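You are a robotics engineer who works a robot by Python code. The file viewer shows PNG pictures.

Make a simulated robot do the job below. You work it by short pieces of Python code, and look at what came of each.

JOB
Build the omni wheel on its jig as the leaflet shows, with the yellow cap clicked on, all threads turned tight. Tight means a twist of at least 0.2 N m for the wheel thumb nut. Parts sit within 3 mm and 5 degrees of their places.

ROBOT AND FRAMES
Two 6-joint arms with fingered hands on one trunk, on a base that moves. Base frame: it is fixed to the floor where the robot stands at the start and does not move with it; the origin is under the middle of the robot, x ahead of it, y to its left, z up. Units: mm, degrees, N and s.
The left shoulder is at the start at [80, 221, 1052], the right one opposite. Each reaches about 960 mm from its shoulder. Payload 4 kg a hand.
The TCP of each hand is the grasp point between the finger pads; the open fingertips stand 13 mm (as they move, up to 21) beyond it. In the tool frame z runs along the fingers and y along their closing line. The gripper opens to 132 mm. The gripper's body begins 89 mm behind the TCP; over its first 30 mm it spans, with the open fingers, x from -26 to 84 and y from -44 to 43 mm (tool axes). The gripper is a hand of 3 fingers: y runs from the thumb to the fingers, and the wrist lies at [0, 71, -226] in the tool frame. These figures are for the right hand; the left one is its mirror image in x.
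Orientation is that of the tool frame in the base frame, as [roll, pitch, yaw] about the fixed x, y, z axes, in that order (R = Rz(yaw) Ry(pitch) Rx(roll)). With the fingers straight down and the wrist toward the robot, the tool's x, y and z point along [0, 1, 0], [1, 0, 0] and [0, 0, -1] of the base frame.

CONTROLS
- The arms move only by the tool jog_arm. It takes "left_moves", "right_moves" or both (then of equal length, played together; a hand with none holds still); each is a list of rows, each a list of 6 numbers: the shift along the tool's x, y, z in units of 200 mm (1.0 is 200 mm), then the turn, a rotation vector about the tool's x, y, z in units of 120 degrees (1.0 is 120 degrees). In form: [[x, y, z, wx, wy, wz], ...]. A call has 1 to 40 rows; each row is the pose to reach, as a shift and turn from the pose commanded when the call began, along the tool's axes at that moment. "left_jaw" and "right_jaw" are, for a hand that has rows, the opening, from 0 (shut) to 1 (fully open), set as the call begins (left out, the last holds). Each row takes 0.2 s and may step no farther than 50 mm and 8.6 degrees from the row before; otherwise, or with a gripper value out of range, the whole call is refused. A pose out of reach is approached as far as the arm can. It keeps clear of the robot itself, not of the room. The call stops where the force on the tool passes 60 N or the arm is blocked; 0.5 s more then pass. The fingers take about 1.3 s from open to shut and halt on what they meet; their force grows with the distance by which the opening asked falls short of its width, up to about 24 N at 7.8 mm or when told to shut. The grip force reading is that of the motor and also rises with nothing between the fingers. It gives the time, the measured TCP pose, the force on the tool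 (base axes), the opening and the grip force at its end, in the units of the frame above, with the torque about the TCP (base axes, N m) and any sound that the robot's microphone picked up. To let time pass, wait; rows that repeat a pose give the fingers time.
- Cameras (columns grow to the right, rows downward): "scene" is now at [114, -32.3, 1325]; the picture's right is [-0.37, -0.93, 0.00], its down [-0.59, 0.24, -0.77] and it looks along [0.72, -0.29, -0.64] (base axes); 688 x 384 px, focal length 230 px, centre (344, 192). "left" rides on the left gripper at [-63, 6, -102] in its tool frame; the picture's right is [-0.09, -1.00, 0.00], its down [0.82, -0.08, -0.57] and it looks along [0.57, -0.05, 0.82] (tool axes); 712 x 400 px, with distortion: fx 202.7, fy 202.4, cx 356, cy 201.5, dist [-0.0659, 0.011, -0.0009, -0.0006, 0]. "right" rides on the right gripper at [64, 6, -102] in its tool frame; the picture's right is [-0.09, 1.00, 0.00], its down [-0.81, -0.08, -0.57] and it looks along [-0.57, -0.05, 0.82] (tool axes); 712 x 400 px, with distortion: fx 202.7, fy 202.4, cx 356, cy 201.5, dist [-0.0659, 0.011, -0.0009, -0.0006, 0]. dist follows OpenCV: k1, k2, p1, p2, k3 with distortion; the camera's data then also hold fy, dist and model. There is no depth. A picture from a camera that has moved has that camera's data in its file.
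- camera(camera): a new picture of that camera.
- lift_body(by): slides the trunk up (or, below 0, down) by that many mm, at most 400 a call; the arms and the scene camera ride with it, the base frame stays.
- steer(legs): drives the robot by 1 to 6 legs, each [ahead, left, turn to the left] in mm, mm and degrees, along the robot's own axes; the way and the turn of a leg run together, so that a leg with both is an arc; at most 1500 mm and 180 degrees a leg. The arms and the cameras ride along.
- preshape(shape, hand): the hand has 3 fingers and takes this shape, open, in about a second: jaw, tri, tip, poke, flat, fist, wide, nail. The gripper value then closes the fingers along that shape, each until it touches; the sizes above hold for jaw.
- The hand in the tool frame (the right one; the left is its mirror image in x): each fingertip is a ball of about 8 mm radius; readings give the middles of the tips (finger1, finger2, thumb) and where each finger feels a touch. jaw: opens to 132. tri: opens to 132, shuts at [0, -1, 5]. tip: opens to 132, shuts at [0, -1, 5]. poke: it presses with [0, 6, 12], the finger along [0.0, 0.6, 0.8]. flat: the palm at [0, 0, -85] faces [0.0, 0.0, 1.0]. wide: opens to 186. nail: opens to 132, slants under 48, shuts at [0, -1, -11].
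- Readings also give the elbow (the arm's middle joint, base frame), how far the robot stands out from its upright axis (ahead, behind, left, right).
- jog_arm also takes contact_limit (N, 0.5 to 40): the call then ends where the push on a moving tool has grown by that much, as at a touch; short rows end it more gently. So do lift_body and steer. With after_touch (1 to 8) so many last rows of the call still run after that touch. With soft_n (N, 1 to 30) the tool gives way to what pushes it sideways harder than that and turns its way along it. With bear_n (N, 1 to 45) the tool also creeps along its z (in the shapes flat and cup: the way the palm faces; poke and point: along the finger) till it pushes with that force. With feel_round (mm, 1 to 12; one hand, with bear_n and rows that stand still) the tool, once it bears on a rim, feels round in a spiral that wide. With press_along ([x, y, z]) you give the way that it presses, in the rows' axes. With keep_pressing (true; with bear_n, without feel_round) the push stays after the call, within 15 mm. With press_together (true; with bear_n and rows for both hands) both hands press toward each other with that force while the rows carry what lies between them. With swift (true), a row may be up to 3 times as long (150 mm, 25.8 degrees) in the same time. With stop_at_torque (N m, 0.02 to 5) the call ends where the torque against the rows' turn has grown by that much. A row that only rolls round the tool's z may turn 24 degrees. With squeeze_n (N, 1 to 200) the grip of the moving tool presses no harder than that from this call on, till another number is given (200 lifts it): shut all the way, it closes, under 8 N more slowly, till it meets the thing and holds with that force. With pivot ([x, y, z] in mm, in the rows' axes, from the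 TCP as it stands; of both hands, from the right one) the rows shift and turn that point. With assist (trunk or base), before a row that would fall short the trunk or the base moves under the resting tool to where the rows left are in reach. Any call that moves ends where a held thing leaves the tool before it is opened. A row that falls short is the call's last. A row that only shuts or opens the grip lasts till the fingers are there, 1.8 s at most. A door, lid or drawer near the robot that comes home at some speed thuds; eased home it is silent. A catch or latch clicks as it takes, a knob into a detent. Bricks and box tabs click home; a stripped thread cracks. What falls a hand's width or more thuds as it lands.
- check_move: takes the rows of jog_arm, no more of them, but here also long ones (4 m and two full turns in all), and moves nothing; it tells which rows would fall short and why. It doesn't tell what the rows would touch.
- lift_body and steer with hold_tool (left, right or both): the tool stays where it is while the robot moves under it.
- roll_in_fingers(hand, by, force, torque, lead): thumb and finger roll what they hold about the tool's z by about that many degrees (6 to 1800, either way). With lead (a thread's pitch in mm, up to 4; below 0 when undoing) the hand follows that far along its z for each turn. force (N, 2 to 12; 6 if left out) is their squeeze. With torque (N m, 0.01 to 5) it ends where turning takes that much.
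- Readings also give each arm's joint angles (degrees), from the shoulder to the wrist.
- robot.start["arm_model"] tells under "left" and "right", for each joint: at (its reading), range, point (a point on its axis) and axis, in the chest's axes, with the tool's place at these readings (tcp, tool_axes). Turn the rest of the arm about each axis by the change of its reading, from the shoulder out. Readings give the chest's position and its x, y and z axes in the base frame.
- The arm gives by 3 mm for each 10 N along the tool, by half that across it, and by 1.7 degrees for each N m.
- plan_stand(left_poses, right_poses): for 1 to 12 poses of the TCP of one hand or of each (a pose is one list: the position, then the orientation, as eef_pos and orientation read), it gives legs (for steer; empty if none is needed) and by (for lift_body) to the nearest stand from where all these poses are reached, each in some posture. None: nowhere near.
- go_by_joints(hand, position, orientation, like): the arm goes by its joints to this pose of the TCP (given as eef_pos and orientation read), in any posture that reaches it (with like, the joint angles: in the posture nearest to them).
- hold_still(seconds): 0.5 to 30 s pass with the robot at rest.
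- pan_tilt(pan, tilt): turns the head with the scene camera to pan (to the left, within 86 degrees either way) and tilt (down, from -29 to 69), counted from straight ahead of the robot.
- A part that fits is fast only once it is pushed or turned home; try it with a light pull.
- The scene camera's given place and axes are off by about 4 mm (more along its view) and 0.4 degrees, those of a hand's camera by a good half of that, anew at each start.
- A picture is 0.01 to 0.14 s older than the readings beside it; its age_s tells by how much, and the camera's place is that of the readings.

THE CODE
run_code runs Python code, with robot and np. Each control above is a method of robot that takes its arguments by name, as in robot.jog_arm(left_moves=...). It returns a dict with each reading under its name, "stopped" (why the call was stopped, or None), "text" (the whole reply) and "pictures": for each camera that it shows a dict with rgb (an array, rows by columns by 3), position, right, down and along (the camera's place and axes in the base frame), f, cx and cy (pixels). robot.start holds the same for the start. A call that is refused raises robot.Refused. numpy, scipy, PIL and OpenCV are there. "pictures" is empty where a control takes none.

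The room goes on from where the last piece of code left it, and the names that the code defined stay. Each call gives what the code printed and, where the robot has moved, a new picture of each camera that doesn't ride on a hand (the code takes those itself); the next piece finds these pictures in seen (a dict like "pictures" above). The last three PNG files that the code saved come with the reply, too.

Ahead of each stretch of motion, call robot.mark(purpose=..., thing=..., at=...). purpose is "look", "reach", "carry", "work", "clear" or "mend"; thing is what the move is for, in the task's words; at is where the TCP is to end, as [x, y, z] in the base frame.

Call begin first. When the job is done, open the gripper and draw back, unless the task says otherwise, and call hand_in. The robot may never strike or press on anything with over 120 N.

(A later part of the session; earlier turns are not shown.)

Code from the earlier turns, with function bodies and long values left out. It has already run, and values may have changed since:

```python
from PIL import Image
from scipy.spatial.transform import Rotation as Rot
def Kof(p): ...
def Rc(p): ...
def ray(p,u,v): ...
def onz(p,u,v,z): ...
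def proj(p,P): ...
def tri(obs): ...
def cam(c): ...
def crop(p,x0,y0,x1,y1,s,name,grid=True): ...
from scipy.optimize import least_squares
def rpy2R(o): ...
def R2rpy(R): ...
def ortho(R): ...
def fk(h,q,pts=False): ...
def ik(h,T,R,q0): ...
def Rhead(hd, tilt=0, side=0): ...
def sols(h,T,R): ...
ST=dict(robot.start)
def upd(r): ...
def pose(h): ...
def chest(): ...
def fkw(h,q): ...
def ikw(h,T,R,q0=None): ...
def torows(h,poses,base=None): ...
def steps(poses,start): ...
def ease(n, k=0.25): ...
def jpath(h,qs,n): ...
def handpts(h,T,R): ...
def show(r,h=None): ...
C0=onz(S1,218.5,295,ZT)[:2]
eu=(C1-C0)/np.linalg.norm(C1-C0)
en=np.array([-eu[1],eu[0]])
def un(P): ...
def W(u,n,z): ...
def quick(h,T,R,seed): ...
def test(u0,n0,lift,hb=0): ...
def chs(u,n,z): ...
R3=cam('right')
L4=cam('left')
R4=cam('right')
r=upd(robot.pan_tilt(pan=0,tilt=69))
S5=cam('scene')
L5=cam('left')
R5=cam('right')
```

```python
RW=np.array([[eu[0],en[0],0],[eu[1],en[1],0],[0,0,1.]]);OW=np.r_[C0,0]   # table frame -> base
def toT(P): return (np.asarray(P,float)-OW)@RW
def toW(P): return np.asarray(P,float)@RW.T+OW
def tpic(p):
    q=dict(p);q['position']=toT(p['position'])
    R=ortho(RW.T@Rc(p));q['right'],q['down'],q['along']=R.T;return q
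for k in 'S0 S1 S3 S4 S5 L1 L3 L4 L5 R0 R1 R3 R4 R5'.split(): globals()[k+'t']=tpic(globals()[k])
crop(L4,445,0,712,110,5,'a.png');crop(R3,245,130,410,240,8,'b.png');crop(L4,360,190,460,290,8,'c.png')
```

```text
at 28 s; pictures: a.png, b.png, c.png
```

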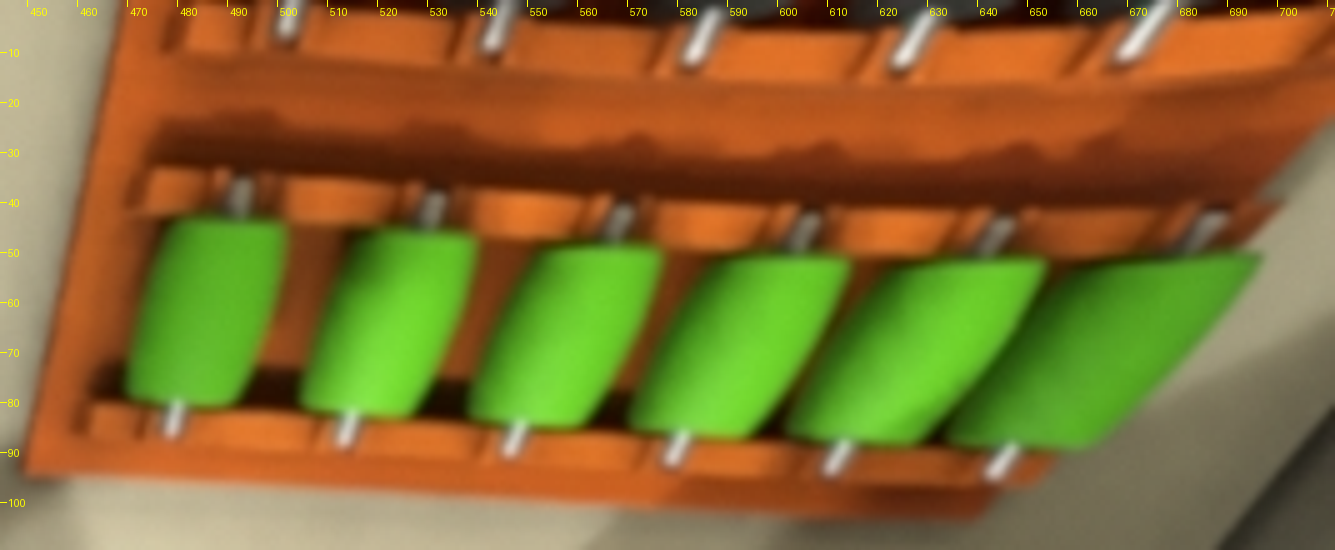

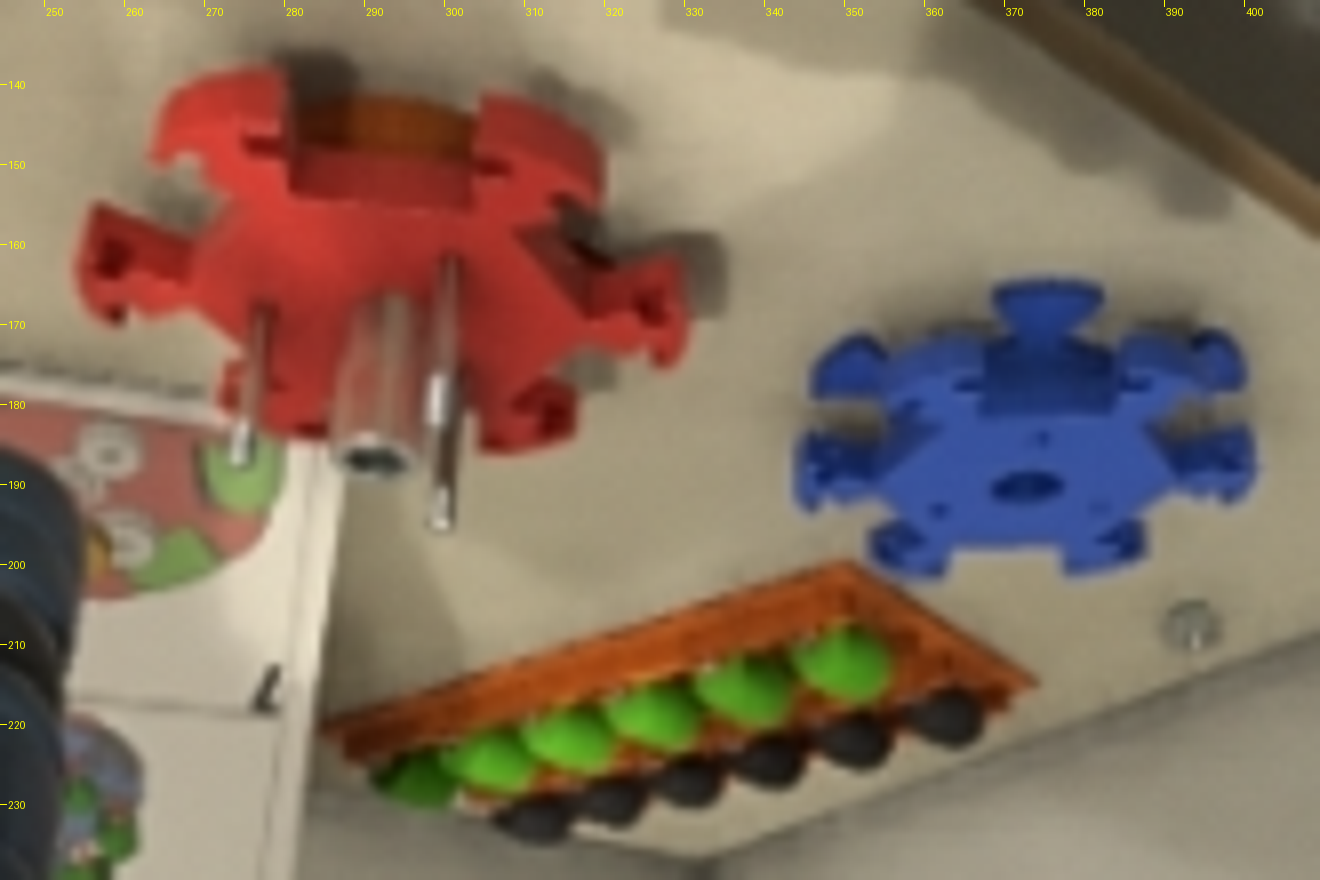

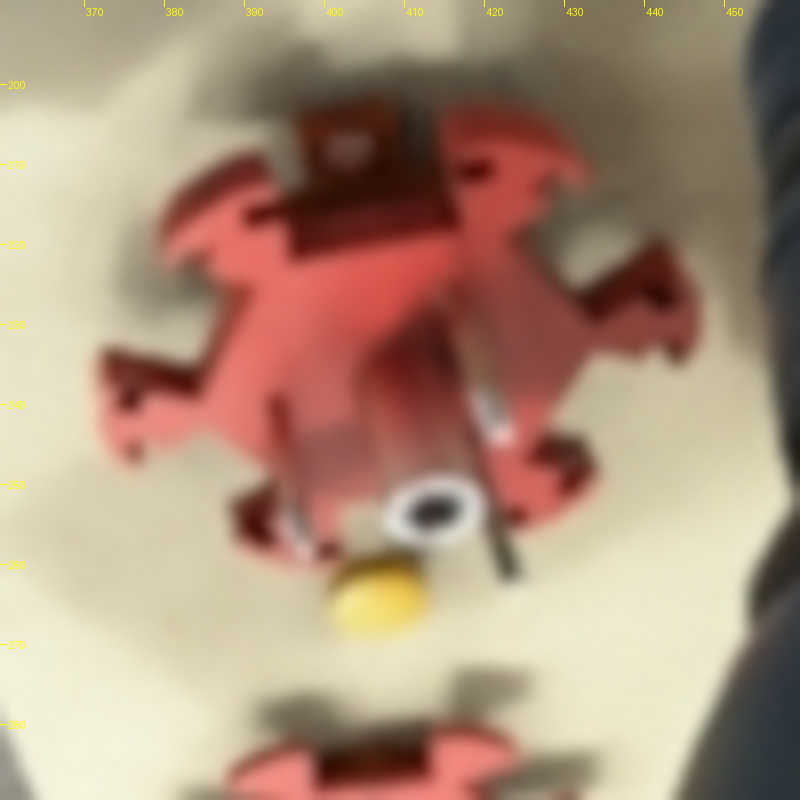

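```python
gl5=[(370.5,70),(409.3,71.3),(447,72.7),(483.5,74.5),(518.5,76.5),(552.5,78.5)];gr5=[(368.8,116),(403.3,117),(437.7,118),(470.4,119),(502.3,120.5),(533.4,121.7)]
gl4=[(493,35),(532,37.5),(570,39.8),(607.5,41.5),(646.5,42.5),(689,41.8)];gr4=[(478.7,87),(513,89),(546.3,91),(578.6,93),(610.7,94.5),(643,95.3)]
br5=[(371.3,46.8),(412,47.8),(452,49.5),(490,52),(527,54),(563.3,56.3)];br4=[(501.3,7.7),(542.3,10.3),(582.3,13.2),(623.7,13.7),(668.5,12.3)]
for nm,a,b in(('gl',gl5,gl4),('gr',gr5,gr4),('br',br5,br4)):
    for p,q in zip(a,b): print(nm,*tri([(L5t,*p),(L4t,*q)]))
print('hub',*tri([(R4t,456,109.7),(R3t,291.2,187),(L4t,413.7,253.3)]))
print('stud near',*tri([(R4t,476.3,89.5),(R3t,299.5,180.5),(L4t,396.5+2,258)]))
print('stud right',*tri([(R4t,430.5,116.5),(R3t,274.5,186.5),(L4t,423.5,261.5)]))
print('stud left',*tri([(R4t,464.7,125),(R3t,299.7,195),(L4t,422,243.5)]))
print('bluehole',*tri([(L4t,374.5,137.4),(R3t,372.7,190.3),(L5t,281,163)]))
print('tray corner',*tri([(L4t,449.5,94.5),(R3t,350.5,199.5),(L5t,347.5,122)]))
print('cap',*tri([(R4t,353,32),(R3t,228.5,122.5),(L4t,406.7,264.5)]))
print('leafBL',*tri([(R4t,421,131.5),(R5t,487,49),(L5t,383.5,217)]))
print('leafBR',*tri([(R4t,202.5,150.5),(R5t,163.5,82),(R3t,65,149.5)]))
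print('leafTL',*tri([(R4t,427,289.5),(R3t,274,297),(L5t,586,344)]))
print('nut1',*tri([(L5t,270.5,9.5),(R4t,574,145),(R3t,393.5,208)]))
print('nut2',*tri([(R5t,152,118),(R4t,190,169.5),(R3t,37,160)]))
print('nut3',*tri([(R5t,71,9),(R4t,158,122.5)]))
```

```text
gl [151.9 271.8 813.7] [0.4, 0.4]
gl [164.9 318.8 814.3] [0.2, 0.2]
gl [177.6 365.2 815.3] [0.2, 0.2]
gl [190.3 411.6 815.4] [0.2, 0.2]
gl [203.  457.2 816.4] [0.6, 0.6]
gl [216.  503.4 816.6] [1.0, 1.0]
gr [205.8 257.2 814.2] [0.6, 0.6]
gr [218.9 303.8 814.4] [0.4, 0.4]
gr [232.1 351.3 813.6] [0.3, 0.3]
gr [244.5 397.1 814.8] [0.6, 0.6]
gr [257.1 443.2 815.6] [0.4, 0.4]
gr [270.3 491.5 813.9] [0.4, 0.4]
br [128.2 278.  815.6] [0.2, 0.2]
br [141.  325.  815.1] [0.2, 0.2]
br [154.2 372.8 813.4] [0.5, 0.5]
br [167.  418.9 813.9] [0.2, 0.2]
br [179.6 465.6 814. ] [0.5, 0.5]
hub [438.9 138.5 877.5] [4.3, 0.8, 5.0]
stud near [438.7 109.4 879.5] [4.1, 1.4, 3.0]
stud right [464.4 153.7 879.5] [4.8, 0.4, 4.9]
stud left [413.3 153.3 880.3] [3.9, 0.4, 4.3]
bluehole [235.7 111.7 826.4] [2.7, 2.8, 1.3]
tray corner [209.7 225.  800.7] [1.2, 1.7, 1.1]
cap [564.4 126.6 807. ] [4.8, 0.2, 5.0]
leafBL [400.5 246.4 804.7] [2.1, 1.8, 3.2]
leafBR [793.2 400.3 802. ] [0.3, 0.9, 0.9]
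leafTL [ 348.9  384.5 1062.6] [3.6, 1.5, 3.1]
nut1 [ 63.6 178.1 810. ] [1.4, 2.7, 2.8]
nut2 [837.1 467.9 808.3] [0.4, 0.7, 0.9]
nut3 [838.  332.6 805.7] [0.4, 0.4]
at 28 s; pictures: none, as the robot has not moved
```

```python
def vline(obs):
    A=np.zeros((2,2));b=np.zeros(2)
    for p,u,v in obs:
        o,r=ray(p,u,v);d=r[:2]/np.linalg.norm(r[:2]);M=np.eye(2)-np.outer(d,d);A+=M;b+=M@o[:2]
    return np.linalg.solve(A,b)
print('room corner',vline([(R3t,333,300),(S0t,237,100),(S4t,155,240),(S5t,215,80)]))
print('table left edge',[onz(L5t,u,v,799) for u,v in[(116,0),(178,88)]],[onz(R3t,u,v,799) for u,v in[(451,187),(333,236)]])
def c4(X,Y): return (375+X/8-.5,5+Y/8-.5)
pts=dict(inA=(487,415),inB=(792,350),inC=(836,373),inD=(903,573),inE=(890,627),inF=(418,462),inG=(288,696),inH=(277,748),
 sA1=(434,272),sA2=(432,326),sA3=(490,318),sA4=(495,259),sB1=(896,170),sB2=(884,227),sB3=(812,240),sB4=(832,172),oA=(497,232),oB=(835,150),oC=(1027,243),sC1=(982,213),sC2=(927,255),sD1=(1038,470),sD2=(1062,526),sD3=(1012,555),sD4=(993,503))
for z in(822,826,830):
    hub=onz(R4t,456,109.7,z+50);print(z,hub)
    for k,(X,Y) in pts.items():
        P=onz(R4t,*c4(X,Y),z);d=P[:2]-hub[:2];th=np.degrees(np.arctan2(-d[0],d[1]));g=np.round((th-30)/60)*60+30
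        if z==826: print(k,P,g,np.linalg.norm(d).round(1),(np.linalg.norm(d)*np.array([np.cos(np.radians(th-g)),np.sin(np.radians(th-g))])))
def c3(X,Y): return (245+X/8-.5,130+Y/8-.5)
print(tri([(R4t,*c4(792,350)),(R3t,*c3(470,208))]),tri([(R4t,*c4(487,415)),(R3t,*c3(290,192))]),tri([(R4t,456,109.7),(R3t,291.2,187)]))
```

```text
room corner [-10.5 604.6]
table left edge [array([  1.2,   2.7, 799. ]), array([ 98.2,   7.3, 799. ])] [array([ 34.2,  -6.7, 799. ]), array([ 11.2, 575.8, 799. ])]
822 [433.4 146.8 872. ]
826 [437.  144.3 876. ]
inA [470.5 119.9 826. ] -150.0 41.5 [37.9 16.8]
inB [434.   98.7 826. ] 150.0 45.8 [41.  20.2]
inC [425.3  99.1 826. ] 150.0 46.7 [45.  12.6]
inD [390.3 119.4 826. ] 90.0 52.9 [46.7 24.9]
inE [384.5 127.4 826. ] 90.0 55.1 [52.4 16.9]
inF [476.3 128.7 826. ] -90.0 42.3 [ 39.3 -15.6]
inG [474.8 168.8 826. ] -30.0 45.0 [ 40.1 -20.5]
inH [471.4 178.3 826. ] -30.0 48.3 [ 46.6 -12.8]
sA1 [488.9 106.1 826. ] -150.0 64.5 [59.1 25.9]
sA2 [485.2 112.  826. ] -150.0 58.1 [52.1 25.6]
sA3 [478.1 108.7 826. ] -150.0 54.4 [51.4 17.8]
sA4 [481.9 102.2 826. ] -150.0 61.6 [58.9 17.9]
sB1 [437.7  76.7 826. ] -150.0 67.6 [ 58.9 -33.2]
sB2 [433.8  82.3 826. ] 150.0 62.1 [55.3 28.3]
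sB3 [442.1  86.7 826. ] -150.0 57.8 [ 52.4 -24.4]
sB4 [445.7  79.6 826. ] -150.0 65.3 [ 60.4 -24.8]
oA [483.7  99.4 826. ] -150.0 64.8 [62.2 18. ]
oB [447.3  77.6 826. ] -150.0 67.6 [ 63.  -24.5]
oC [413.2  77.4 826. ] 150.0 71.1 [69.9 12.9]
sC1 [422.3  76.7 826. ] 150.0 69.2 [65.9 21.1]
sC2 [425.3  83.  826. ] 150.0 62.4 [58.9 20.6]
sD1 [383.7  99.9 826. ] 150.0 69.4 [ 65.2 -23.9]
sD2 [371.9 105.2 826. ] 150.0 76.0 [ 66.5 -36.8]
sD3 [375.5 111.4 826. ] 90.0 69.8 [61.5 33. ]
sD4 [386. 106. 826.] 150.0 63.8 [ 58.7 -25. ]
830 [440.5 141.8 880. ]
(array([441.4,  95.8, 833.9]), [1.4, 1.4]) (array([475. , 117.1, 832.4]), [0.8, 0.8]) (array([436.4, 144.9, 874.7]), [0.4, 0.4])
at 28 s; pictures: none, as the robot has not moved
```

```python
from scipy.spatial.transform import Slerp
from scipy.interpolate import PchipInterpolator
RZ90=Rot.from_euler('z',90,degrees=True).as_matrix()
def RT(hd,tilt=0,side=0): return RZ90@Rhead(hd,tilt,side)
def hv(hd): return np.array([-np.sin(np.radians(hd)),np.cos(np.radians(hd)),0])
def poseT(h):
    T,R=pose(h);return toT(T),RW.T@R
def hts(R,near=None):
    e=Rot.from_matrix(RZ90.T@R@Rhead(0).T).as_euler('ZYX',degrees=True);e[1]*=-1
    if near is not None: e[0]+=360*np.round((near-e[0])/360)
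    return e
def ikT(h,T,R,q0=None): return ikw(h,toW(T),RW@R,q0)
def p6(h,near):
    T,R=poseT(h);return np.r_[T,hts(R,near)]
def mk(p): return np.array(p[:3],float),RT(*p[3:6])
def spline(wp,vmax=45,wmax=7.8,n=None,k=0.2):
    wp=np.array(wp,float)
    d=np.maximum(np.linalg.norm(np.diff(wp[:,:3],axis=0),axis=1)/vmax,np.linalg.norm(np.diff(wp[:,3:],axis=0),axis=1)/wmax)+1e-3
    f=PchipInterpolator(np.r_[0,np.cumsum(d)],wp)
    s=np.linspace(0,d.sum(),600);P=f(s)
    c=np.r_[0,np.cumsum(np.maximum(np.linalg.norm(np.diff(P[:,:3],axis=0),axis=1)/vmax,np.linalg.norm(np.diff(P[:,3:],axis=0),axis=1)/wmax)+1e-9)]
    if n is None: n=int(np.ceil(c[-1]))+2
    v=np.minimum(1,np.minimum(np.arange(1,n+1),np.arange(n,0,-1))/3.) if n>4 else np.ones(n)
    return f(np.interp(np.cumsum(v)/v.sum()*c[-1],c,s))
def rowsT(h,P): return torows(h,[(toW(p[:3]),RW@RT(*p[3:6])) for p in P])
def track(h,P,q=None):
    q=ST[h+'_joint angles'] if q is None else q;out=[];worst=0
    for p in P:
        q,e=ikT(h,*mk(p),q);out.append(q);worst=max(worst,e)
    return np.array(out),worst
def mark(purpose,thing,p): robot.mark(purpose=purpose,thing=thing,at=[float(x) for x in toW(np.array(p[:3]))])
print(p6('left',0),p6('right',0))
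HT=-15.3
B1=np.array([128.2,278,814.5])-28*hv(HT-90);G1=np.array([178.9,264.5,814.5])
BL=[B1+48.4*i*hv(HT) for i in range(6)];GR=[G1+48.4*i*hv(HT) for i in range(6)]
J=np.array([438,141,827.])
for nm,P in(('b1',BL[0]),('b6',BL[5]),('g1',GR[0]),('g6',GR[5])):
    for tl in(0,10): print(nm,P,tl,*ikT('left',P+[0,0,10],RT(HT,tl),[0,20,0,60,25,-50,140]))
for sd,opts in [(-30,[(-210,0),(-210,5)]),(-90,[(-90,-15)]),(-150,[(-150,-15)]),(150,[(-210,-15)]),(90,[(-90,15)]),(30,[(-150,15),(-150,8)]),(0,[(-180,0),(-180,5)]),(-60,[(-60,-15),(-240,0)]),(-120,[(-120,-15)]),(180,[(-180,-15)]),(120,[(-60,15)]),(60,[(-120,15)])]:
    for hd,tl in opts:
        P=J+61*hv(sd)+[0,0,10+(0 if sd%60 else 22)]
        print(sd,hd,tl,*ikT('left',P,RT(hd,tl),[-45,0,0,80,25,-80,140+(hd+60)*.8]),*ikT('left',P+[0,0,40],RT(hd,tl),[-45,0,0,80,25,-80,140+(hd+60)*.8]))
```

```text
[ 200.6  239.  1009.8  -20.2   -0.    -0.4] [ 571.   271.8 1009.4  -68.1    0.2   29.9]
b1 [101.2 285.4 814.5] 0 [ 24.6 -11.2   0.   84.9  34.4 -46.6 122.2] 7.964122842404469e-13
b1 [101.2 285.4 814.5] 10 [ 30.1 -14.2   0.   84.7  51.8 -43.8 104.3] 2.3978936920890233e-12
b6 [165.  518.8 814.5] 0 [  6.3  27.9   0.   34.   30.7 -27.5 135.4] 6.78243545594636e-12
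b6 [165.  518.8 814.5] 10 [  8.1  20.8   0.   42.7  48.9 -23.6 118.2] 1.707756778439157e-13
g1 [178.9 264.5 814.5] 0 [  9.6 -17.4   0.   90.1  25.7 -38.4 139.8] 2.872271537367357e-13
g1 [178.9 264.5 814.5] 10 [ 14.1 -21.1   0.   89.8  46.2 -31.2 118.4] 2.530738614716263e-10
g6 [242.8 497.9 814.5] 0 [ -2.9  21.4   0.   44.8  17.  -28.  155.4] 1.1267115568217368e-09
g6 [242.8 497.9 814.5] 10 [ -1.8  15.1   0.   51.4  31.1 -20.1 141.7] 4.432835441788888e-10
-30 -210 0 [ -45.8   10.6    0.    62.9   11.  -112.2   16.5] 1.9133276789446425e-13 [ -46.2    6.6    0.    73.7   11.7 -115.    18.6] 18.125750898426492
-30 -210 5 [ -45.1   14.7    0.    56.    11.8 -114.3   15.7] 1.7938987172871773e-13 [ -45.7   10.2    0.    66.7   12.7 -115.    18.4] 29.46670858394775
-90 -90 -15 [-57.9  -3.6   0.   81.7  15.5 -57.6 142.1] 3.5175582160677297e-13 [-57.9  -5.2   0.   90.3  14.5 -64.3 144.1] 4.289871603028949e-13
-150 -150 -15 [-62.6 -10.3   0.   88.3  25.7 -78.1  87.3] 3.460563359052495e-13 [-62.6 -11.9   0.   96.6  25.2 -84.2  90.2] 3.498215534693329e-13
150 -210 -15 [-57.2 -16.8   0.   93.8  11.4 -99.4  26.9] 1.943759298045713e-13 [ -57.2  -18.5    0.   102.    11.7 -105.8   28.3] 1.2695950051114151e-13
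90 -90 15 [-15.6 -23.7   0.   91.9  60.2 -65.4  80. ] 2.1102700458305546e-12 [-15.5 -26.3   0.  100.8  57.9 -68.6  85.9] 1.6409468367057618e-12
30 -150 15 [ -22.7    3.7    0.    66.9   42.8 -106.1   51.5] 5.025298790319841e-12 [ -22.7    1.1    0.    77.1   44.6 -111.7   57.1] 2.491057735381364e-13
30 -150 8 [ -26.     0.3    0.    73.4   39.2 -102.3   54.6] 2.1851303334858635e-13 [ -26.    -1.9    0.    82.8   40.4 -107.9   59.4] 7.6553273302158e-09
0 -180 0 [ -37.2    4.     0.    75.1   24.8 -111.1   39.7] 1.499766624336121e-09 [ -37.7    1.4    0.    84.5   26.  -115.    43.4] 8.9240514886315
0 -180 5 [ -35.6    7.     0.    70.3   26.9 -113.9   38.5] 7.48990883750854e-11 [ -36.5    3.     0.    81.    28.4 -115.    43.2] 20.169023260833697
-60 -60 -15 [-53.5  -3.3   0.   85.2   3.8 -57.2 172. ] 1.5799386172012824 [-53.3  -4.5   0.   93.2   3.9 -64.  172. ] 2.690449521731837
-60 -240 0 [ -54.9    9.7    0.    67.1   -3.5 -115.    -5.6] 9.660487811459292 [ -54.7    4.3    0.    78.9   -3.7 -115.    -6.3] 37.28803023587552
-120 -120 -15 [-61.1  -7.5   0.   89.4  22.7 -70.  115.7] 3.0972252790816767e-13 [-61.1  -8.6   0.   97.3  22.  -76.2 118.3] 2.1548185900031467e-13
180 -180 -15 [-61.4 -15.1   0.   96.2  21.9 -93.5  60.4] 3.3690504638773836e-13 [-61.4 -16.3   0.  104.1  22.2 -99.6  62.9] 2.2850833133983684e-13
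120 -60 15 [-41.  -35.    0.  101.8  50.  -20.3 120.8] 2.262411153254049e-13 [-41.  -37.8   0.  110.3  40.1 -24.4 131.5] 1.264119786133352e-12
60 -120 15 [-15.3 -11.3   0.   86.6  52.6 -93.1  69.7] 9.83503785094724e-13 [-15.3 -13.2   0.   95.2  53.1 -97.2  75.1] 1.3084217661827904e-11
at 28 s; pictures: none, as the robot has not moved
```

```python
def camAt(h,T,R):
    p0=(R5t if h=='right' else L5t);s=1 if h=='right' else -1
    rc=np.array([[-0.09*1,1*s,0],[-0.81*s,-0.08,-0.57],[-0.57*s,-0.05,0.82]]).T
    q={k:p0[k] for k in('f','fy','cx','cy','dist')};q['position']=T+R@np.array([64*s,6,-102.]);q['right'],q['down'],q['along']=(R@ortho(rc)).T;return q
rng=np.random.default_rng(0);best=[]
ring=np.array([J+78*hv(a)+[0,0,z] for a in range(0,360,30) for z in(0,40)])
for i in range(40000):
    p=np.array([rng.uniform(620,760),rng.uniform(50,260),rng.uniform(870,1020),rng.uniform(-80,-20),rng.uniform(-20,20),rng.uniform(-10,45)])
    T,R=mk(p);H=handpts('right',T,R)
    if H[:,0].min()<625 or H[:,2].min()<860 or H[3,0]<665 or H[3,0]>700 or H[3,1]<90 or H[:,1].max()>290: continue
    c=camAt('right',T,R);uv=proj(c,ring);x,y=uv.T
    if ((x>180)&(x<285)&(y>180)|(x>430)&(x<542)&(y>143)|(y>345)|(y<5)|(x<5)|(x>700)).any(): continue
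    best.append((np.linalg.norm(c['position']-J),p,uv.mean(0),c['position']))
best.sort(key=lambda b:b[0]);k=0
for b in best[:150]:
    q,e=ikT('right',*mk(b[1]))
    if e<1 and abs(q[4])<158:
        print(b,q);k+=1
        if k>8:break
```

```text
at 28 s; pictures: none, as the robot has not moved
```

```python
print(len(best))
for b in best[:5]: print(b,ikT('right',*mk(b[1])))
c=camAt('right',*poseT('right'));print(c['position'],R5t['position'],c['right'],R5t['right'],np.array(c['down'])*100,R5t['down']*100,c['along']*100,R5t['along']*100)
best=[]
for i in range(30000):
    p=np.array([rng.uniform(620,760),rng.uniform(20,260),rng.uniform(870,1050),rng.uniform(-110,-20),rng.uniform(-25,25),rng.uniform(-20,45)])
    T,R=mk(p);H=handpts('right',T,R)
    if H[:,0].min()<615 or H[:,2].min()<860 or H[3,0]<640 or H[3,0]>700 or H[3,1]<80 or H[:,1].max()>300: continue
    c=camAt('right',T,R);uv=proj(c,ring);x,y=uv.T
    if ((x>180)&(x<285)&(y>180)|(x>430)&(x<542)&(y>143)|(y>345)|(y<5)|(x<5)|(x>700)).any(): continue
    best.append((np.linalg.norm(c['position']-J),p,uv.mean(0),c['position']))
best.sort(key=lambda b:b[0]);k=0;print(len(best))
for b in best[:150]:
    q,e=ikT('right',*mk(b[1]))
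    if e<1 and abs(q[4])<160:
        print(b,q);k+=1
        if k>8:break
```

```text
5
(np.float64(381.17730611186107), array([674.7, 127.6, 950.1, -21.1, -20. ,   4.8]), array([384.6, 249.1]), array([ 752. ,  127.1, 1042.7])) (array([ -0.5, -33.6,   0. , 123.2, 164. ,  69.2,  27.6]), np.float64(40.87564004324242))
(np.float64(396.5013674170623), array([662.9, 120.6, 993.4, -24.5, -19.9,  -0.6]), array([376.4, 241. ]), array([ 732.3,  121.1, 1091.9])) (array([ -2.6, -33.4,   0. , 130.5, 164. ,  79.3,  27.6]), np.float64(23.05412321310054))
(np.float64(414.87535644640934), array([ 678.1,  110.6, 1001. ,  -26.9,  -16.2,    3.3]), array([383.4, 233. ]), array([ 750.1,   98.3, 1097. ])) (array([  2. , -38.6,   0. , 134.1, 164. ,  72.6,  28.7]), np.float64(29.069687946311433))
(np.float64(418.5871170839576), array([705.1,  81. , 975.3, -27.1, -19.5,  -5. ]), array([379.8, 280.2]), array([ 767.6,   82.9, 1078.4])) (array([  9.1, -37.8,   0. , 129.1, 164. ,  73. ,  17.7]), np.float64(19.798244425254882))
(np.float64(429.9309478460175), array([711.6,  67.9, 988.6, -25.4, -19.8,  -8.9]), array([369.4, 294.4]), array([ 768.1,   76.3, 1094.8])) (array([ 10.3, -39.1,   0. , 131.6, 164. ,  74.7,  12.3]), np.float64(13.155435436927629))
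[ 604.9  170.8 1065.9] [ 604.2  172.4 1067.9] [-1.  -0.3  0. ] [-1.  -0.3  0. ] [-8.8 41.9 90.4] [-8.8 41.8 90.4] [-28.8  85.8 -42.6] [-28.5  85.9 -42.5]
26
(np.float64(409.76780779184213), array([714.3, 240.3, 989.7, -85. , -11.7, -13.4]), array([531.7,  78.7]), array([ 734.8,  203.3, 1102.6])) [  7.4  -7.    0.  109.7 148.4 105.   63.7]
(np.float64(426.82026016246067), array([ 706.7,  171.2, 1038.2,  -89.2,  -15.1,    0.2]), array([486.8,  77.2]), array([ 728.4,  107.1, 1138. ])) [ 14.7 -24.    0.  132.9 155.7 100.7  68.1]
(np.float64(427.9779063044653), array([ 712.9,  247.9, 1036.5,  -64.8,   -1.8,   12. ]), array([568. ,  78.6]), array([ 745.6,  170.6, 1123.1])) [  8.7 -23.9   0.  130.3 154.1  76.1  59.9]
(np.float64(434.66903754088077), array([ 706.1,  215.6, 1035.6,  -87.2,  -15.8,  -10.3]), array([481.9,  86.7]), array([ 732.8,  172.2, 1144.9])) [ 10.4 -10.6   0.  121.5 152.3 111.   61.6]
(np.float64(438.5566183726496), array([ 726.2,  142.2, 1043.2,  -92. ,  -10.2,    2.2]), array([514.7,  80.9]), array([ 735.5,   74. , 1142.2])) [ 17.2 -29.9   0.  137.  151.7  95.9  69.8]
(np.float64(453.57052224128995), array([ 743.2,  214.5, 1043.6,  -88.3,   -4.6,  -12.2]), array([546.9,  84.3]), array([ 747.4,  173.7, 1157. ])) [  8.8 -10.    0.  121.  140.3 109.7  60.1]
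at 28 s; pictures: none, as the robot has not moved
```

```python
PARK=np.array([712,215,1000,-85,-12,-7.])
print(proj(camAt('right',*mk(PARK)),ring).min(0),proj(camAt('right',*mk(PARK)),ring).max(0),ikT('right',*mk(PARK)))
def lastq(h,P):
    Q,w=track(h,P);return Q[-1],round(w,1)
pre=np.r_[BL[5]+[0,0,52],HT,0,0]
PL=spline([p6('left',-20),np.r_[BL[5]-50*hv(HT)+[0,0,95],HT,0,0],pre],vmax=38)
PR=spline([p6('right',-68),PARK],n=len(PL))
print(len(PL),lastq('left',PL),lastq('right',PR))
txt=robot.check_move(left_moves=rowsT('left',PL),right_moves=rowsT('right',PR))['text'];print(txt)
if 'every row is in reach' in txt:
    mark('reach','black roller',pre)
    r=upd(robot.jog_arm(left_moves=rowsT('left',PL),right_moves=rowsT('right',PR),left_jaw=42/132));show(r);print(p6('left',0),ST['left_fingertips'],ST['chest position'])
    L6=tpic(cam('left'));R6=tpic(cam('right'))
    crop(L6,0,0,712,400,2,'l.png');crop(R6,0,0,712,400,2,'r.png')
```

```text
[468.    8.4] [586.5 142.5] (array([  9.1, -14.3,   0. , 118.8, 150.7, 101.4,  65.9]), np.float64(4.640425205303578e-13))
11 (array([  6.3,  22. ,   0. ,  51.7,  22.5, -38. , 145.2]), np.float64(0.0)) (array([  9.1, -14.3,   0. , 118.8, 150.7, 101.4,  65.9]), np.float64(0.0))
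every row is in reach
left fingertips at the last pose, as now bent (base frame): [[1048.0, -55.0, 862.0], [1033.0, -74.0, 862.0], [1153.0, -162.0, 863.0]]
right fingertips at the last pose, as now bent (base frame): [[599.0, -401.0, 1013.0], [622.0, -409.0, 1011.0], [559.0, -542.0, 982.0]]
t 31.2 stopped None
left [1097.2, -111.7, 868.6] [179.8, -0.2, -130.9] F [-0.2, 0.2, -0.1] M [-0.01, -0.01, 0.02] w 41.7 g 0.2 q [6.5, 21.0, 0.0, 54.0, 22.2, -39.3, 145.7]
right [584.1, -473.9, 1000.8] [167.7, -6.7, 160.6] F [0.2, 0.7, 0.2] M [0.02, 0.0, 0.01] w 132.0 g 0.1 q [9.8, -14.9, 0.0, 119.9, 151.0, 101.4, 65.4]
   >> ["left joints allow a turn about the tool's z of: [60.0, -10.0]", "right joints allow a turn about the tool's z of: [20.0, -30.0]"]
[163.3 518.8 868.6 -15.2  -0.2  -0.2] [[-12.1, 28.7, 5.6], [11.7, 29.4, 5.3], [0.6, -30.0, 3.5]] [414.1, -67.0, 1556.0]
at 31 s; pictures: scene, l.png, r.png
```

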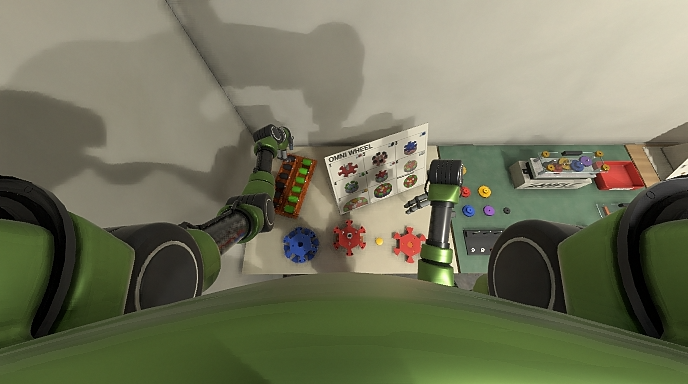

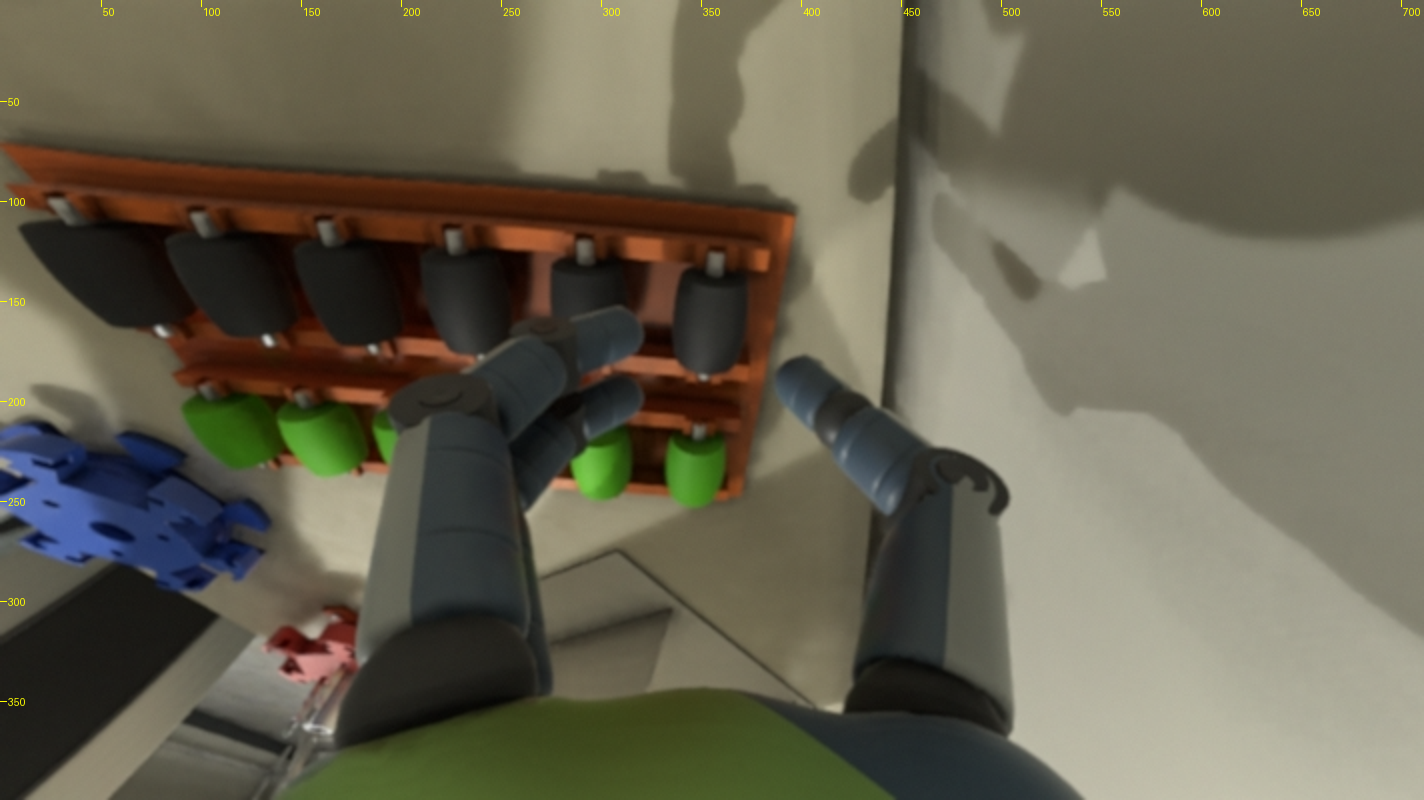

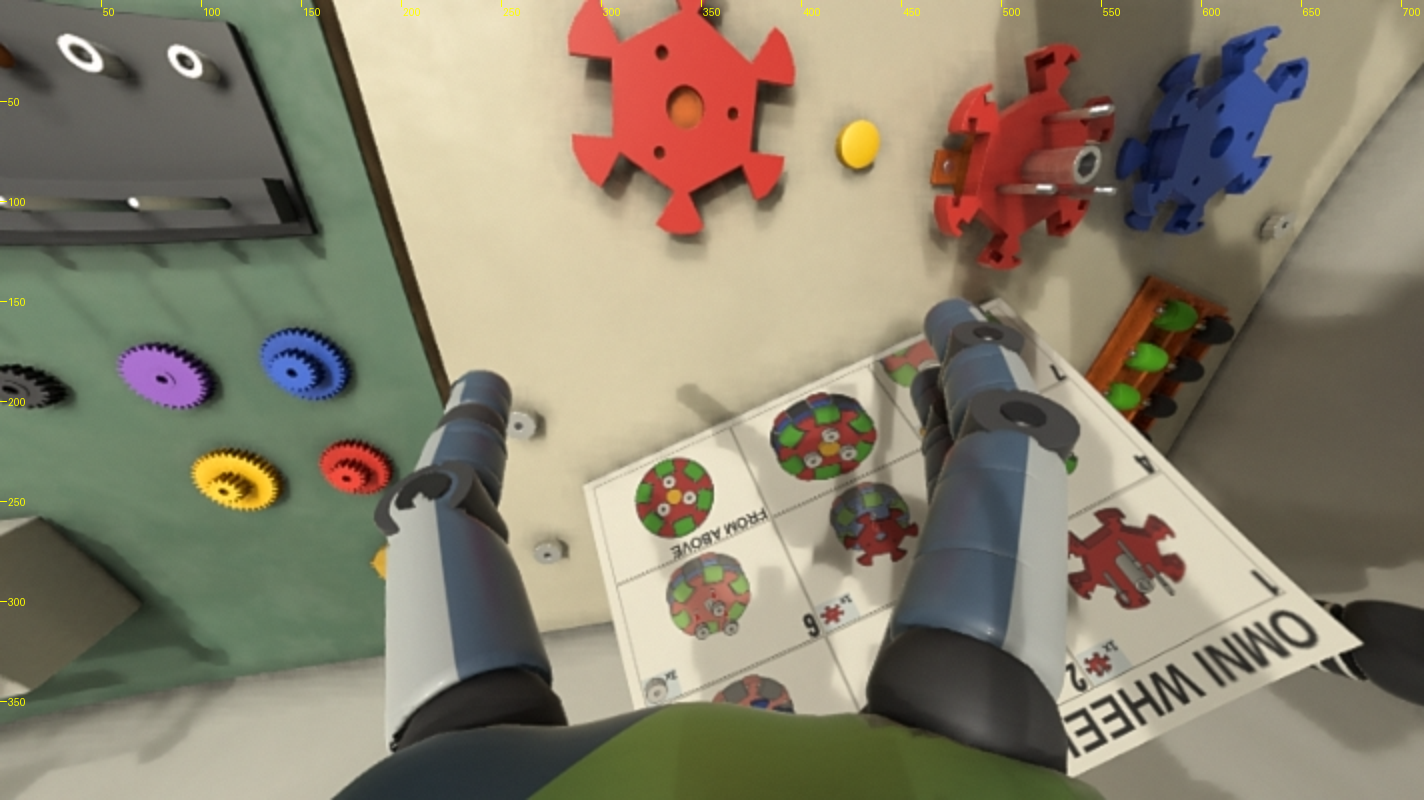

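```python
def toolpic(p,h,pose_=None):
    T,R=poseT(h) if pose_ is None else pose_
    q=dict(p);q['position']=R.T@(p['position']-T);q['right'],q['down'],q['along']=(R.T@Rc(p)).T;return q
def onx(p,u,v,x):
    o,r=ray(p,u,v);return o+r*(x-o[0])/r[0]
Lt=toolpic(L6,'left');print(Lt['position'],Rc(Lt).T*100)
print(proj(Lt,ST['left_fingertips']))
crop(L6,180,100,520,300,4,'a.png');crop(L6,0,60,400,260,3.5,'b.png');crop(R6,455,10,660,145,7,'c.png')
```

```text
[ -64.4    5.9 -101. ] [[ -9.2 -99.6   0.1]
 [ 81.4  -7.6 -57.5]
 [ 57.3  -5.2  81.8]]
[[308.3 165.9]
 [308.6 200. ]
 [404.3 194.3]]
at 31 s; pictures: a.png, b.png, c.png
```

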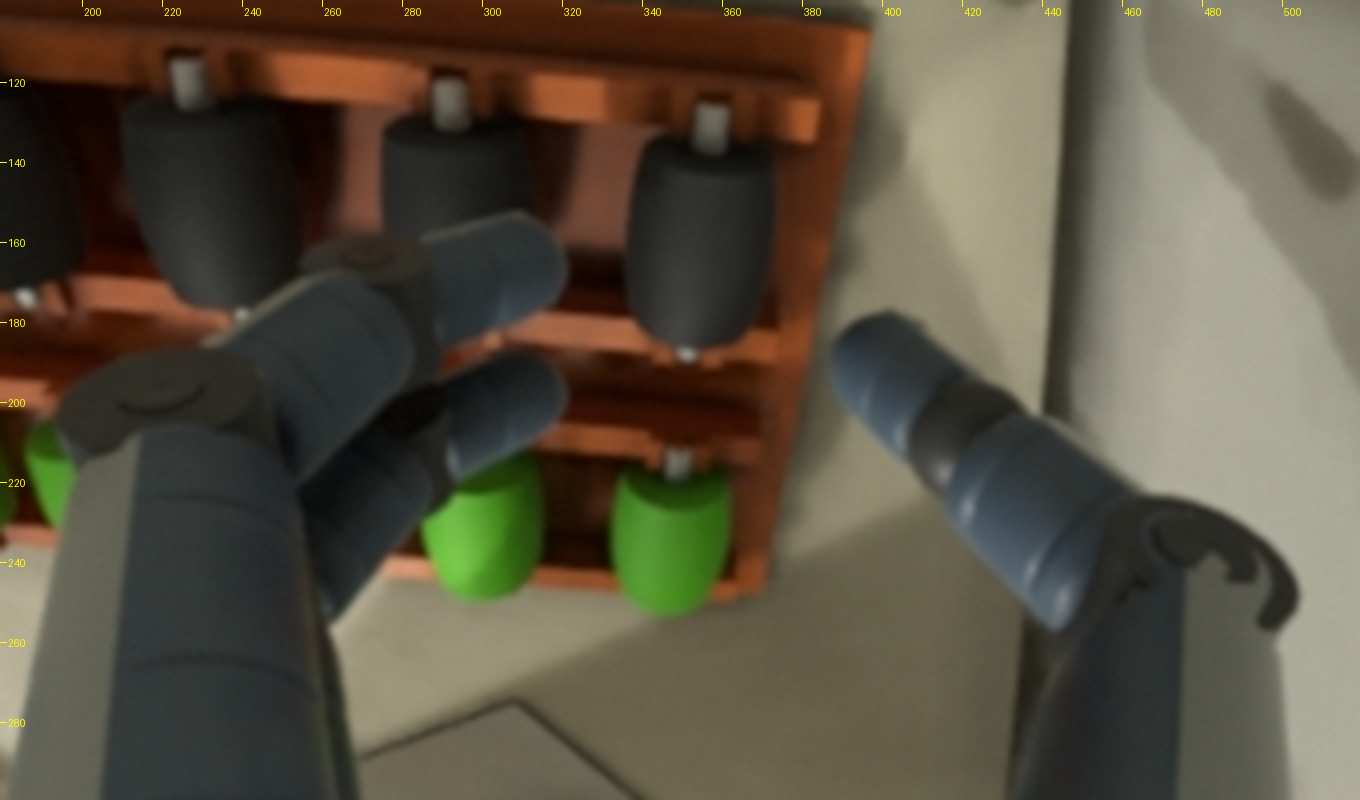

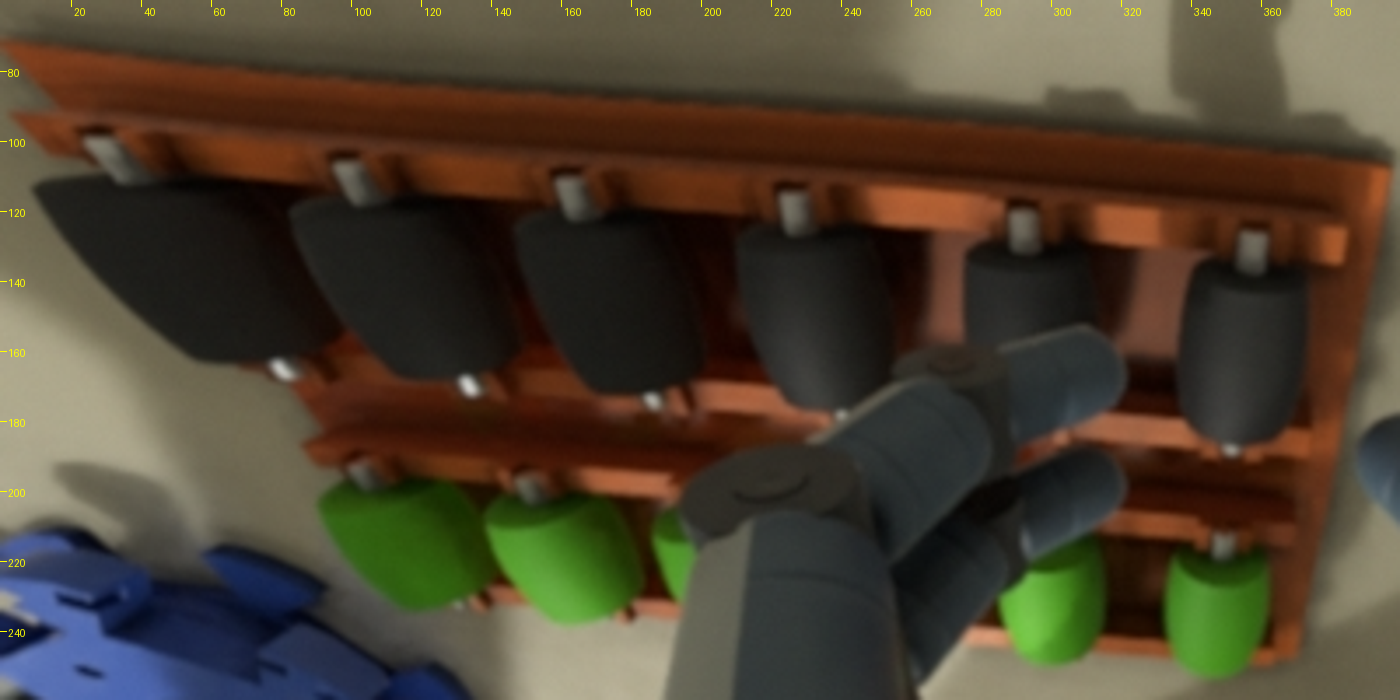

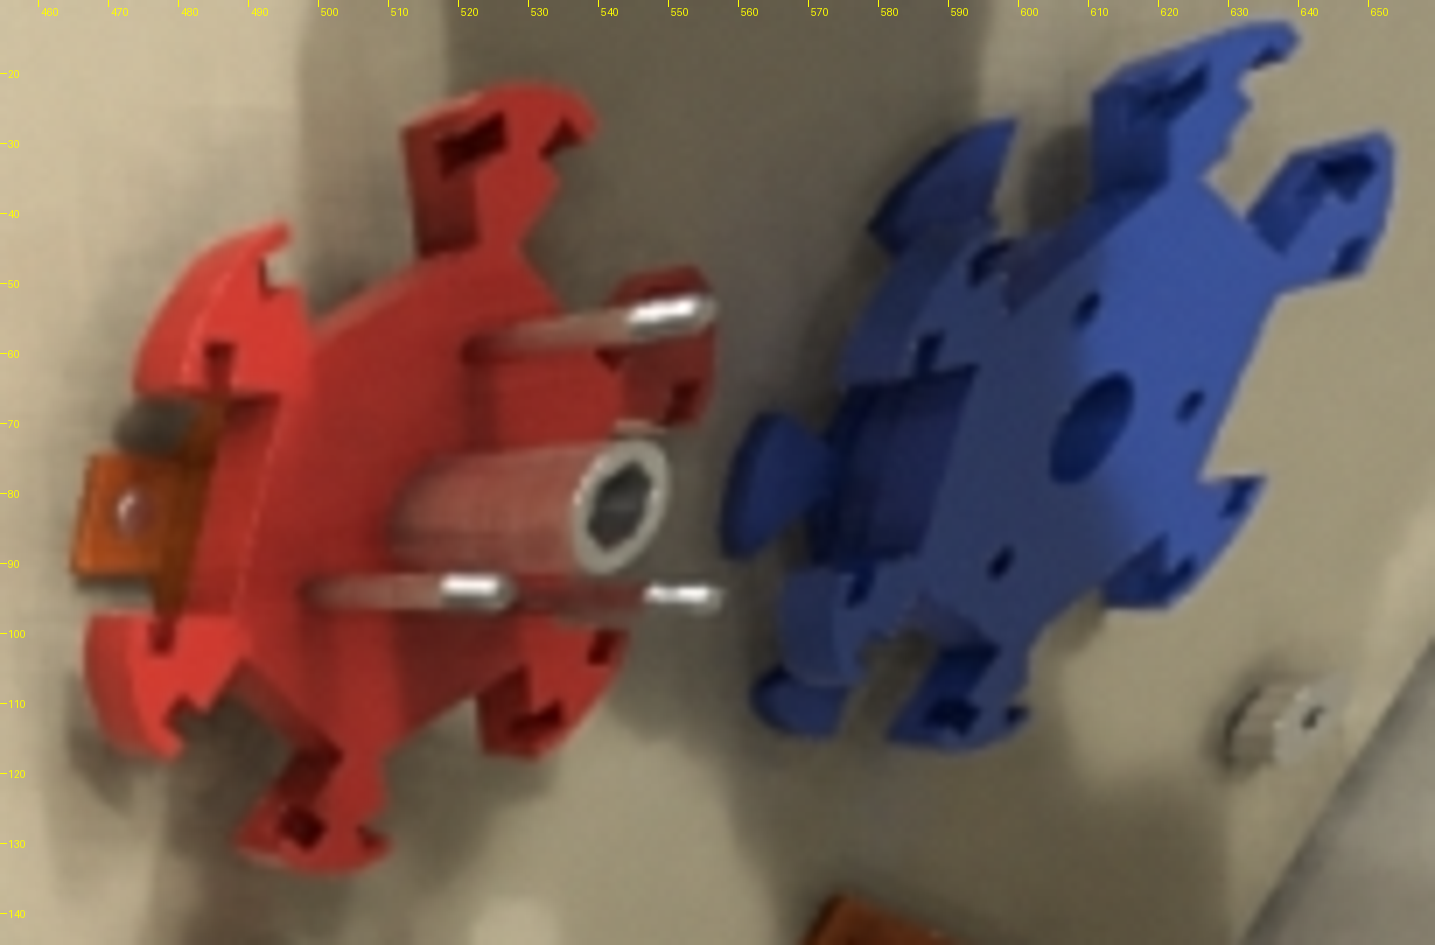

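```python
print('f1 DIP',onx(Lt,271,163,-21),'PIP',onx(Lt,220,196,-22.5))
print('outline outer f1',[onx(Lt,u,v,-12) for u,v in[(321,166),(309,152),(290,157),(258,170),(231,186)]])
print('thumb IP',onx(Lt,419,207,0),'MCP',onx(Lt,474,232,-11),[onx(Lt,u,v,0) for u,v in[(387,190),(402,177),(425,194),(440,204),(463,221)]])
bl6=[(27.5,98.3),(98.3,104.7),(161.8,109.3),(226,114),(291.8,119),(357.5,125.3)];br6=[(82.5,167.5),(135,172),(187,176),None,None,(351,189.5)]
for i in(0,1,2,5): print('br',i,*tri([(L5t,*br5[i]),(L6,*br6[i])]))
for z in(814.5,):
    print([onz(L6,*p,z) for p in bl6],[onz(L6,*p,z) for p in br6 if p])
print('width',onz(L6,336,165,815),onz(L6,373,160,815),'end',onz(L6,341,134,815),onz(L6,372,137,815))
print('g6',tri([(L5t,*gl5[5]),(L6,349,212)]),tri([(L5t,*gl5[0]),(L6,102,191.5)]))
print('hub',*tri([(R4t,456,109.7),(R3t,291.2,187),(R6,543,81.8)]))
```

```text
f1 DIP [-21.   42.6 -12.5] PIP [-22.5  49.4 -44.2]
outline outer f1 [array([-12. ,  21.6,   7.1]), array([-12. ,  32.3,  26.6]), array([-12. ,  42.1,  16.2]), array([-12. ,  53.9,  -3.8]), array([-12. ,  59.7, -21.4])]
thumb IP [  0.  -35.7  -9.8] MCP [-11.  -48.7 -40.5] [array([  0. , -19.3,   5.9]), array([  0. , -32.5,  25.2]), array([  0. , -43.4,   4.8]), array([  0. , -49.8,  -5.1]), array([  0. , -57.7, -19.7])]
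br 0 [127.4 277.7 819. ] [0.7, 0.7]
br 1 [140.3 324.1 818.8] [0.5, 0.5]
br 2 [153.  370.5 818.8] [0.5, 0.5]
br 5 [191.3 509.2 818.1] [0.0, 0.0]
[array([ 73.5, 286.1, 814.5]), array([ 86.4, 334.7, 814.5]), array([ 99.6, 382.3, 814.5]), array([112.9, 429.8, 814.5]), array([125.8, 477.1, 814.5]), array([138.9, 523.9, 814.5])] [array([127.5, 270.1, 814.5]), array([141. , 318.1, 814.5]), array([154. , 365.9, 814.5]), array([193.5, 508.7, 814.5])]
width [167.5 500.9 815. ] [168.3 531.8 815. ] end [143.  510.5 815. ] [149.3 533.4 815. ]
g6 (array([215. , 502.4, 818.1]), [0.6, 0.6]) (array([151.4, 271.6, 818.6]), [0.2, 0.2])
hub [438.7 141.9 876.8] [1.7, 0.7, 1.3]
at 31 s; pictures: none, as the robot has not moved
```

```python
from scipy.ndimage import map_coordinates,gaussian_filter
from scipy.spatial import ConvexHull
from PIL import ImageDraw
def frame_of(ax):
    ax=ax/np.linalg.norm(ax);a=np.cross(ax,[0,0,1.]);a/=np.linalg.norm(a);return ax,a,np.cross(a,ax)
def roller_sil(p,c,ax,r0=15.,hl=20.,sag=2.7,pl=28.,pr=2.5):
    # returns list of 3D polylines: two barrel sides, two end rims, pins
    ax=ax/np.linalg.norm(ax);v=p['position']-c;al=v@ax;w=v-al*ax;D=np.linalg.norm(w);w/=D;s=np.cross(ax,w)
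    xs=np.linspace(-hl,hl,13);r=r0-sag*(xs/hl)**2;dr=-2*sag*xs/hl**2
    cs=np.clip((r+dr*(al-xs))/D,-1,1);sn=np.sqrt(1-cs**2)
    out=[c+xs[:,None]*ax+r[:,None]*(cs[:,None]*w+sg*sn[:,None]*s) for sg in(1,-1)]
    for e,i in((-1,0),(1,-1)):
        a0=np.arccos(cs[i]);near=(e*al>hl)
        an=np.linspace(a0,2*np.pi-a0,13) if near else np.linspace(-a0,a0,13)
        out.append(c+e*hl*ax+r[i]*(np.cos(an)[:,None]*w+np.sin(an)[:,None]*s))
    for e in(-1,1):
        an=np.linspace(0,2*np.pi,13)
        out.append(c+e*pl*ax+pr*(np.cos(an)[:,None]*w+np.sin(an)[:,None]*s))
        for sg in(1,-1): out.append(np.array([c+e*x*ax+sg*pr*s for x in(hl,(hl+pl)/2,pl)]))
    return out
def overlay(p,lines,box,s,name,col=(255,255,0),gain=1.):
    x0,y0,x1,y1=[int(b) for b in box]
    rgb=np.clip(255*(np.asarray(p['rgb'])/255.)**(1/gain),0,255)
    im=crop(rgb,x0,y0,x1,y1,s,name);d=ImageDraw.Draw(im)
    for L in lines:
        uv=(proj(p,L)-[x0,y0]+.5)*s
        if len(uv)==1: d.ellipse([uv[0,0]-2,uv[0,1]-2,uv[0,0]+2,uv[0,1]+2],fill=col)
        else: d.line([tuple(x) for x in uv],fill=col,width=1)
    im.save(name);return im
def edges(p,lines,rad=3,feat=None,thr=2.):
    img=p.setdefault('_g',gaussian_filter(np.asarray(p['rgb'],float),(0.6,0.6,0))) if feat is None else feat
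    out=[];ts=np.arange(-rad,rad+.01,.25)
    for li,L in enumerate(lines):
        uv=proj(p,L);t=np.gradient(uv,axis=0);t/=np.linalg.norm(t,axis=1)[:,None]+1e-9;n=np.c_[-t[:,1],t[:,0]]
        for k in range(1,len(uv)-1):
            if not(4<uv[k,0]<707 and 4<uv[k,1]<395):continue
            xy=uv[k]+ts[:,None]*n[k]
            g=np.sqrt(sum((map_coordinates(img[...,ch],(xy+.6*n[k]).T[::-1],order=1)-map_coordinates(img[...,ch],(xy-.6*n[k]).T[::-1],order=1))**2 for ch in range(img.shape[2])))
            i=g.argmax()
            if 0<i<len(ts)-1 and g[i]>thr:
                m=g>0.8*g[i];m&=np.abs(ts-ts[i])<1.3;tt=(ts[m]*g[m]).sum()/g[m].sum()
                out.append((li,k,uv[k]+tt*n[k],n[k],g[i]))
    return out
def fit(models,x0,iters=4,rad=3,prior=None,sc=0.5):
    # models: list of (picfun(x), linesfun(x,pic))
    x=np.array(x0,float)
    for it in range(iters):
        E=[]
        for pf,lf in models:
            p=pf(x);E.append(edges(p,lf(x,p),rad if it<iters-2 else min(rad,2)))
        def res(x):
            o=[]
            for (pf,lf),e in zip(models,E):
                p=pf(x);L=lf(x,p)
                if not e: continue
                uv=proj(p,np.array([L[a[0]][a[1]] for a in e]));o.append(((uv-np.array([a[2] for a in e]))*np.array([a[3] for a in e])).sum(1))
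            if prior is not None:o.append(prior(x))
            return np.concatenate(o)
        s=least_squares(res,x,loss='cauchy',f_scale=sc,diff_step=None,x_scale=1.0,max_nfev=20);x=s.x
    r=res(x);return x,(len(r),round(float(np.median(np.abs(r))),2))
def traylines(x,p,which):
    o=[];ax=hv(x[3]-90)
    for row,i in which:
        c=x[:3]+i*x[4]*hv(x[3])+row*x[5]*ax
        o+=roller_sil(p,c,ax,x[6],x[7],x[8])[:4]
    return o
x0=[101,285,817,-15.4,48,80,15,20,2.7]
w5=[(1,i) for i in range(6)]+[(0,4),(0,5)];w6=[(1,0),(1,1),(1,5),(0,0),(0,1),(0,2),(0,5)]
XT,q=fit([(lambda x:L5t,lambda x,p:traylines(x,p,w5)),(lambda x:L6,lambda x,p:traylines(x,p,w6))],x0,iters=6)
print(np.round(XT,2).tolist(),q)
def allr(x,p): return sum([roller_sil(p,x[:3]+i*x[4]*hv(x[3])+row*x[5]*hv(x[3]-90),hv(x[3]-90),x[6],x[7],x[8]) for row in(0,1) for i in range(6)],[])
overlay(L6,allr(XT,L6),(130,90,400,270),5,'a.png',gain=1.5);overlay(L5t,allr(XT,L5t),(335,0,615,140),5,'b.png',gain=1.5);
```

```text
[100.62, 285.4, 817.42, -15.48, 48.01, 80.58, 15.08, 18.23, 2.75] (561, 0.34)
at 31 s; pictures: a.png, b.png
```

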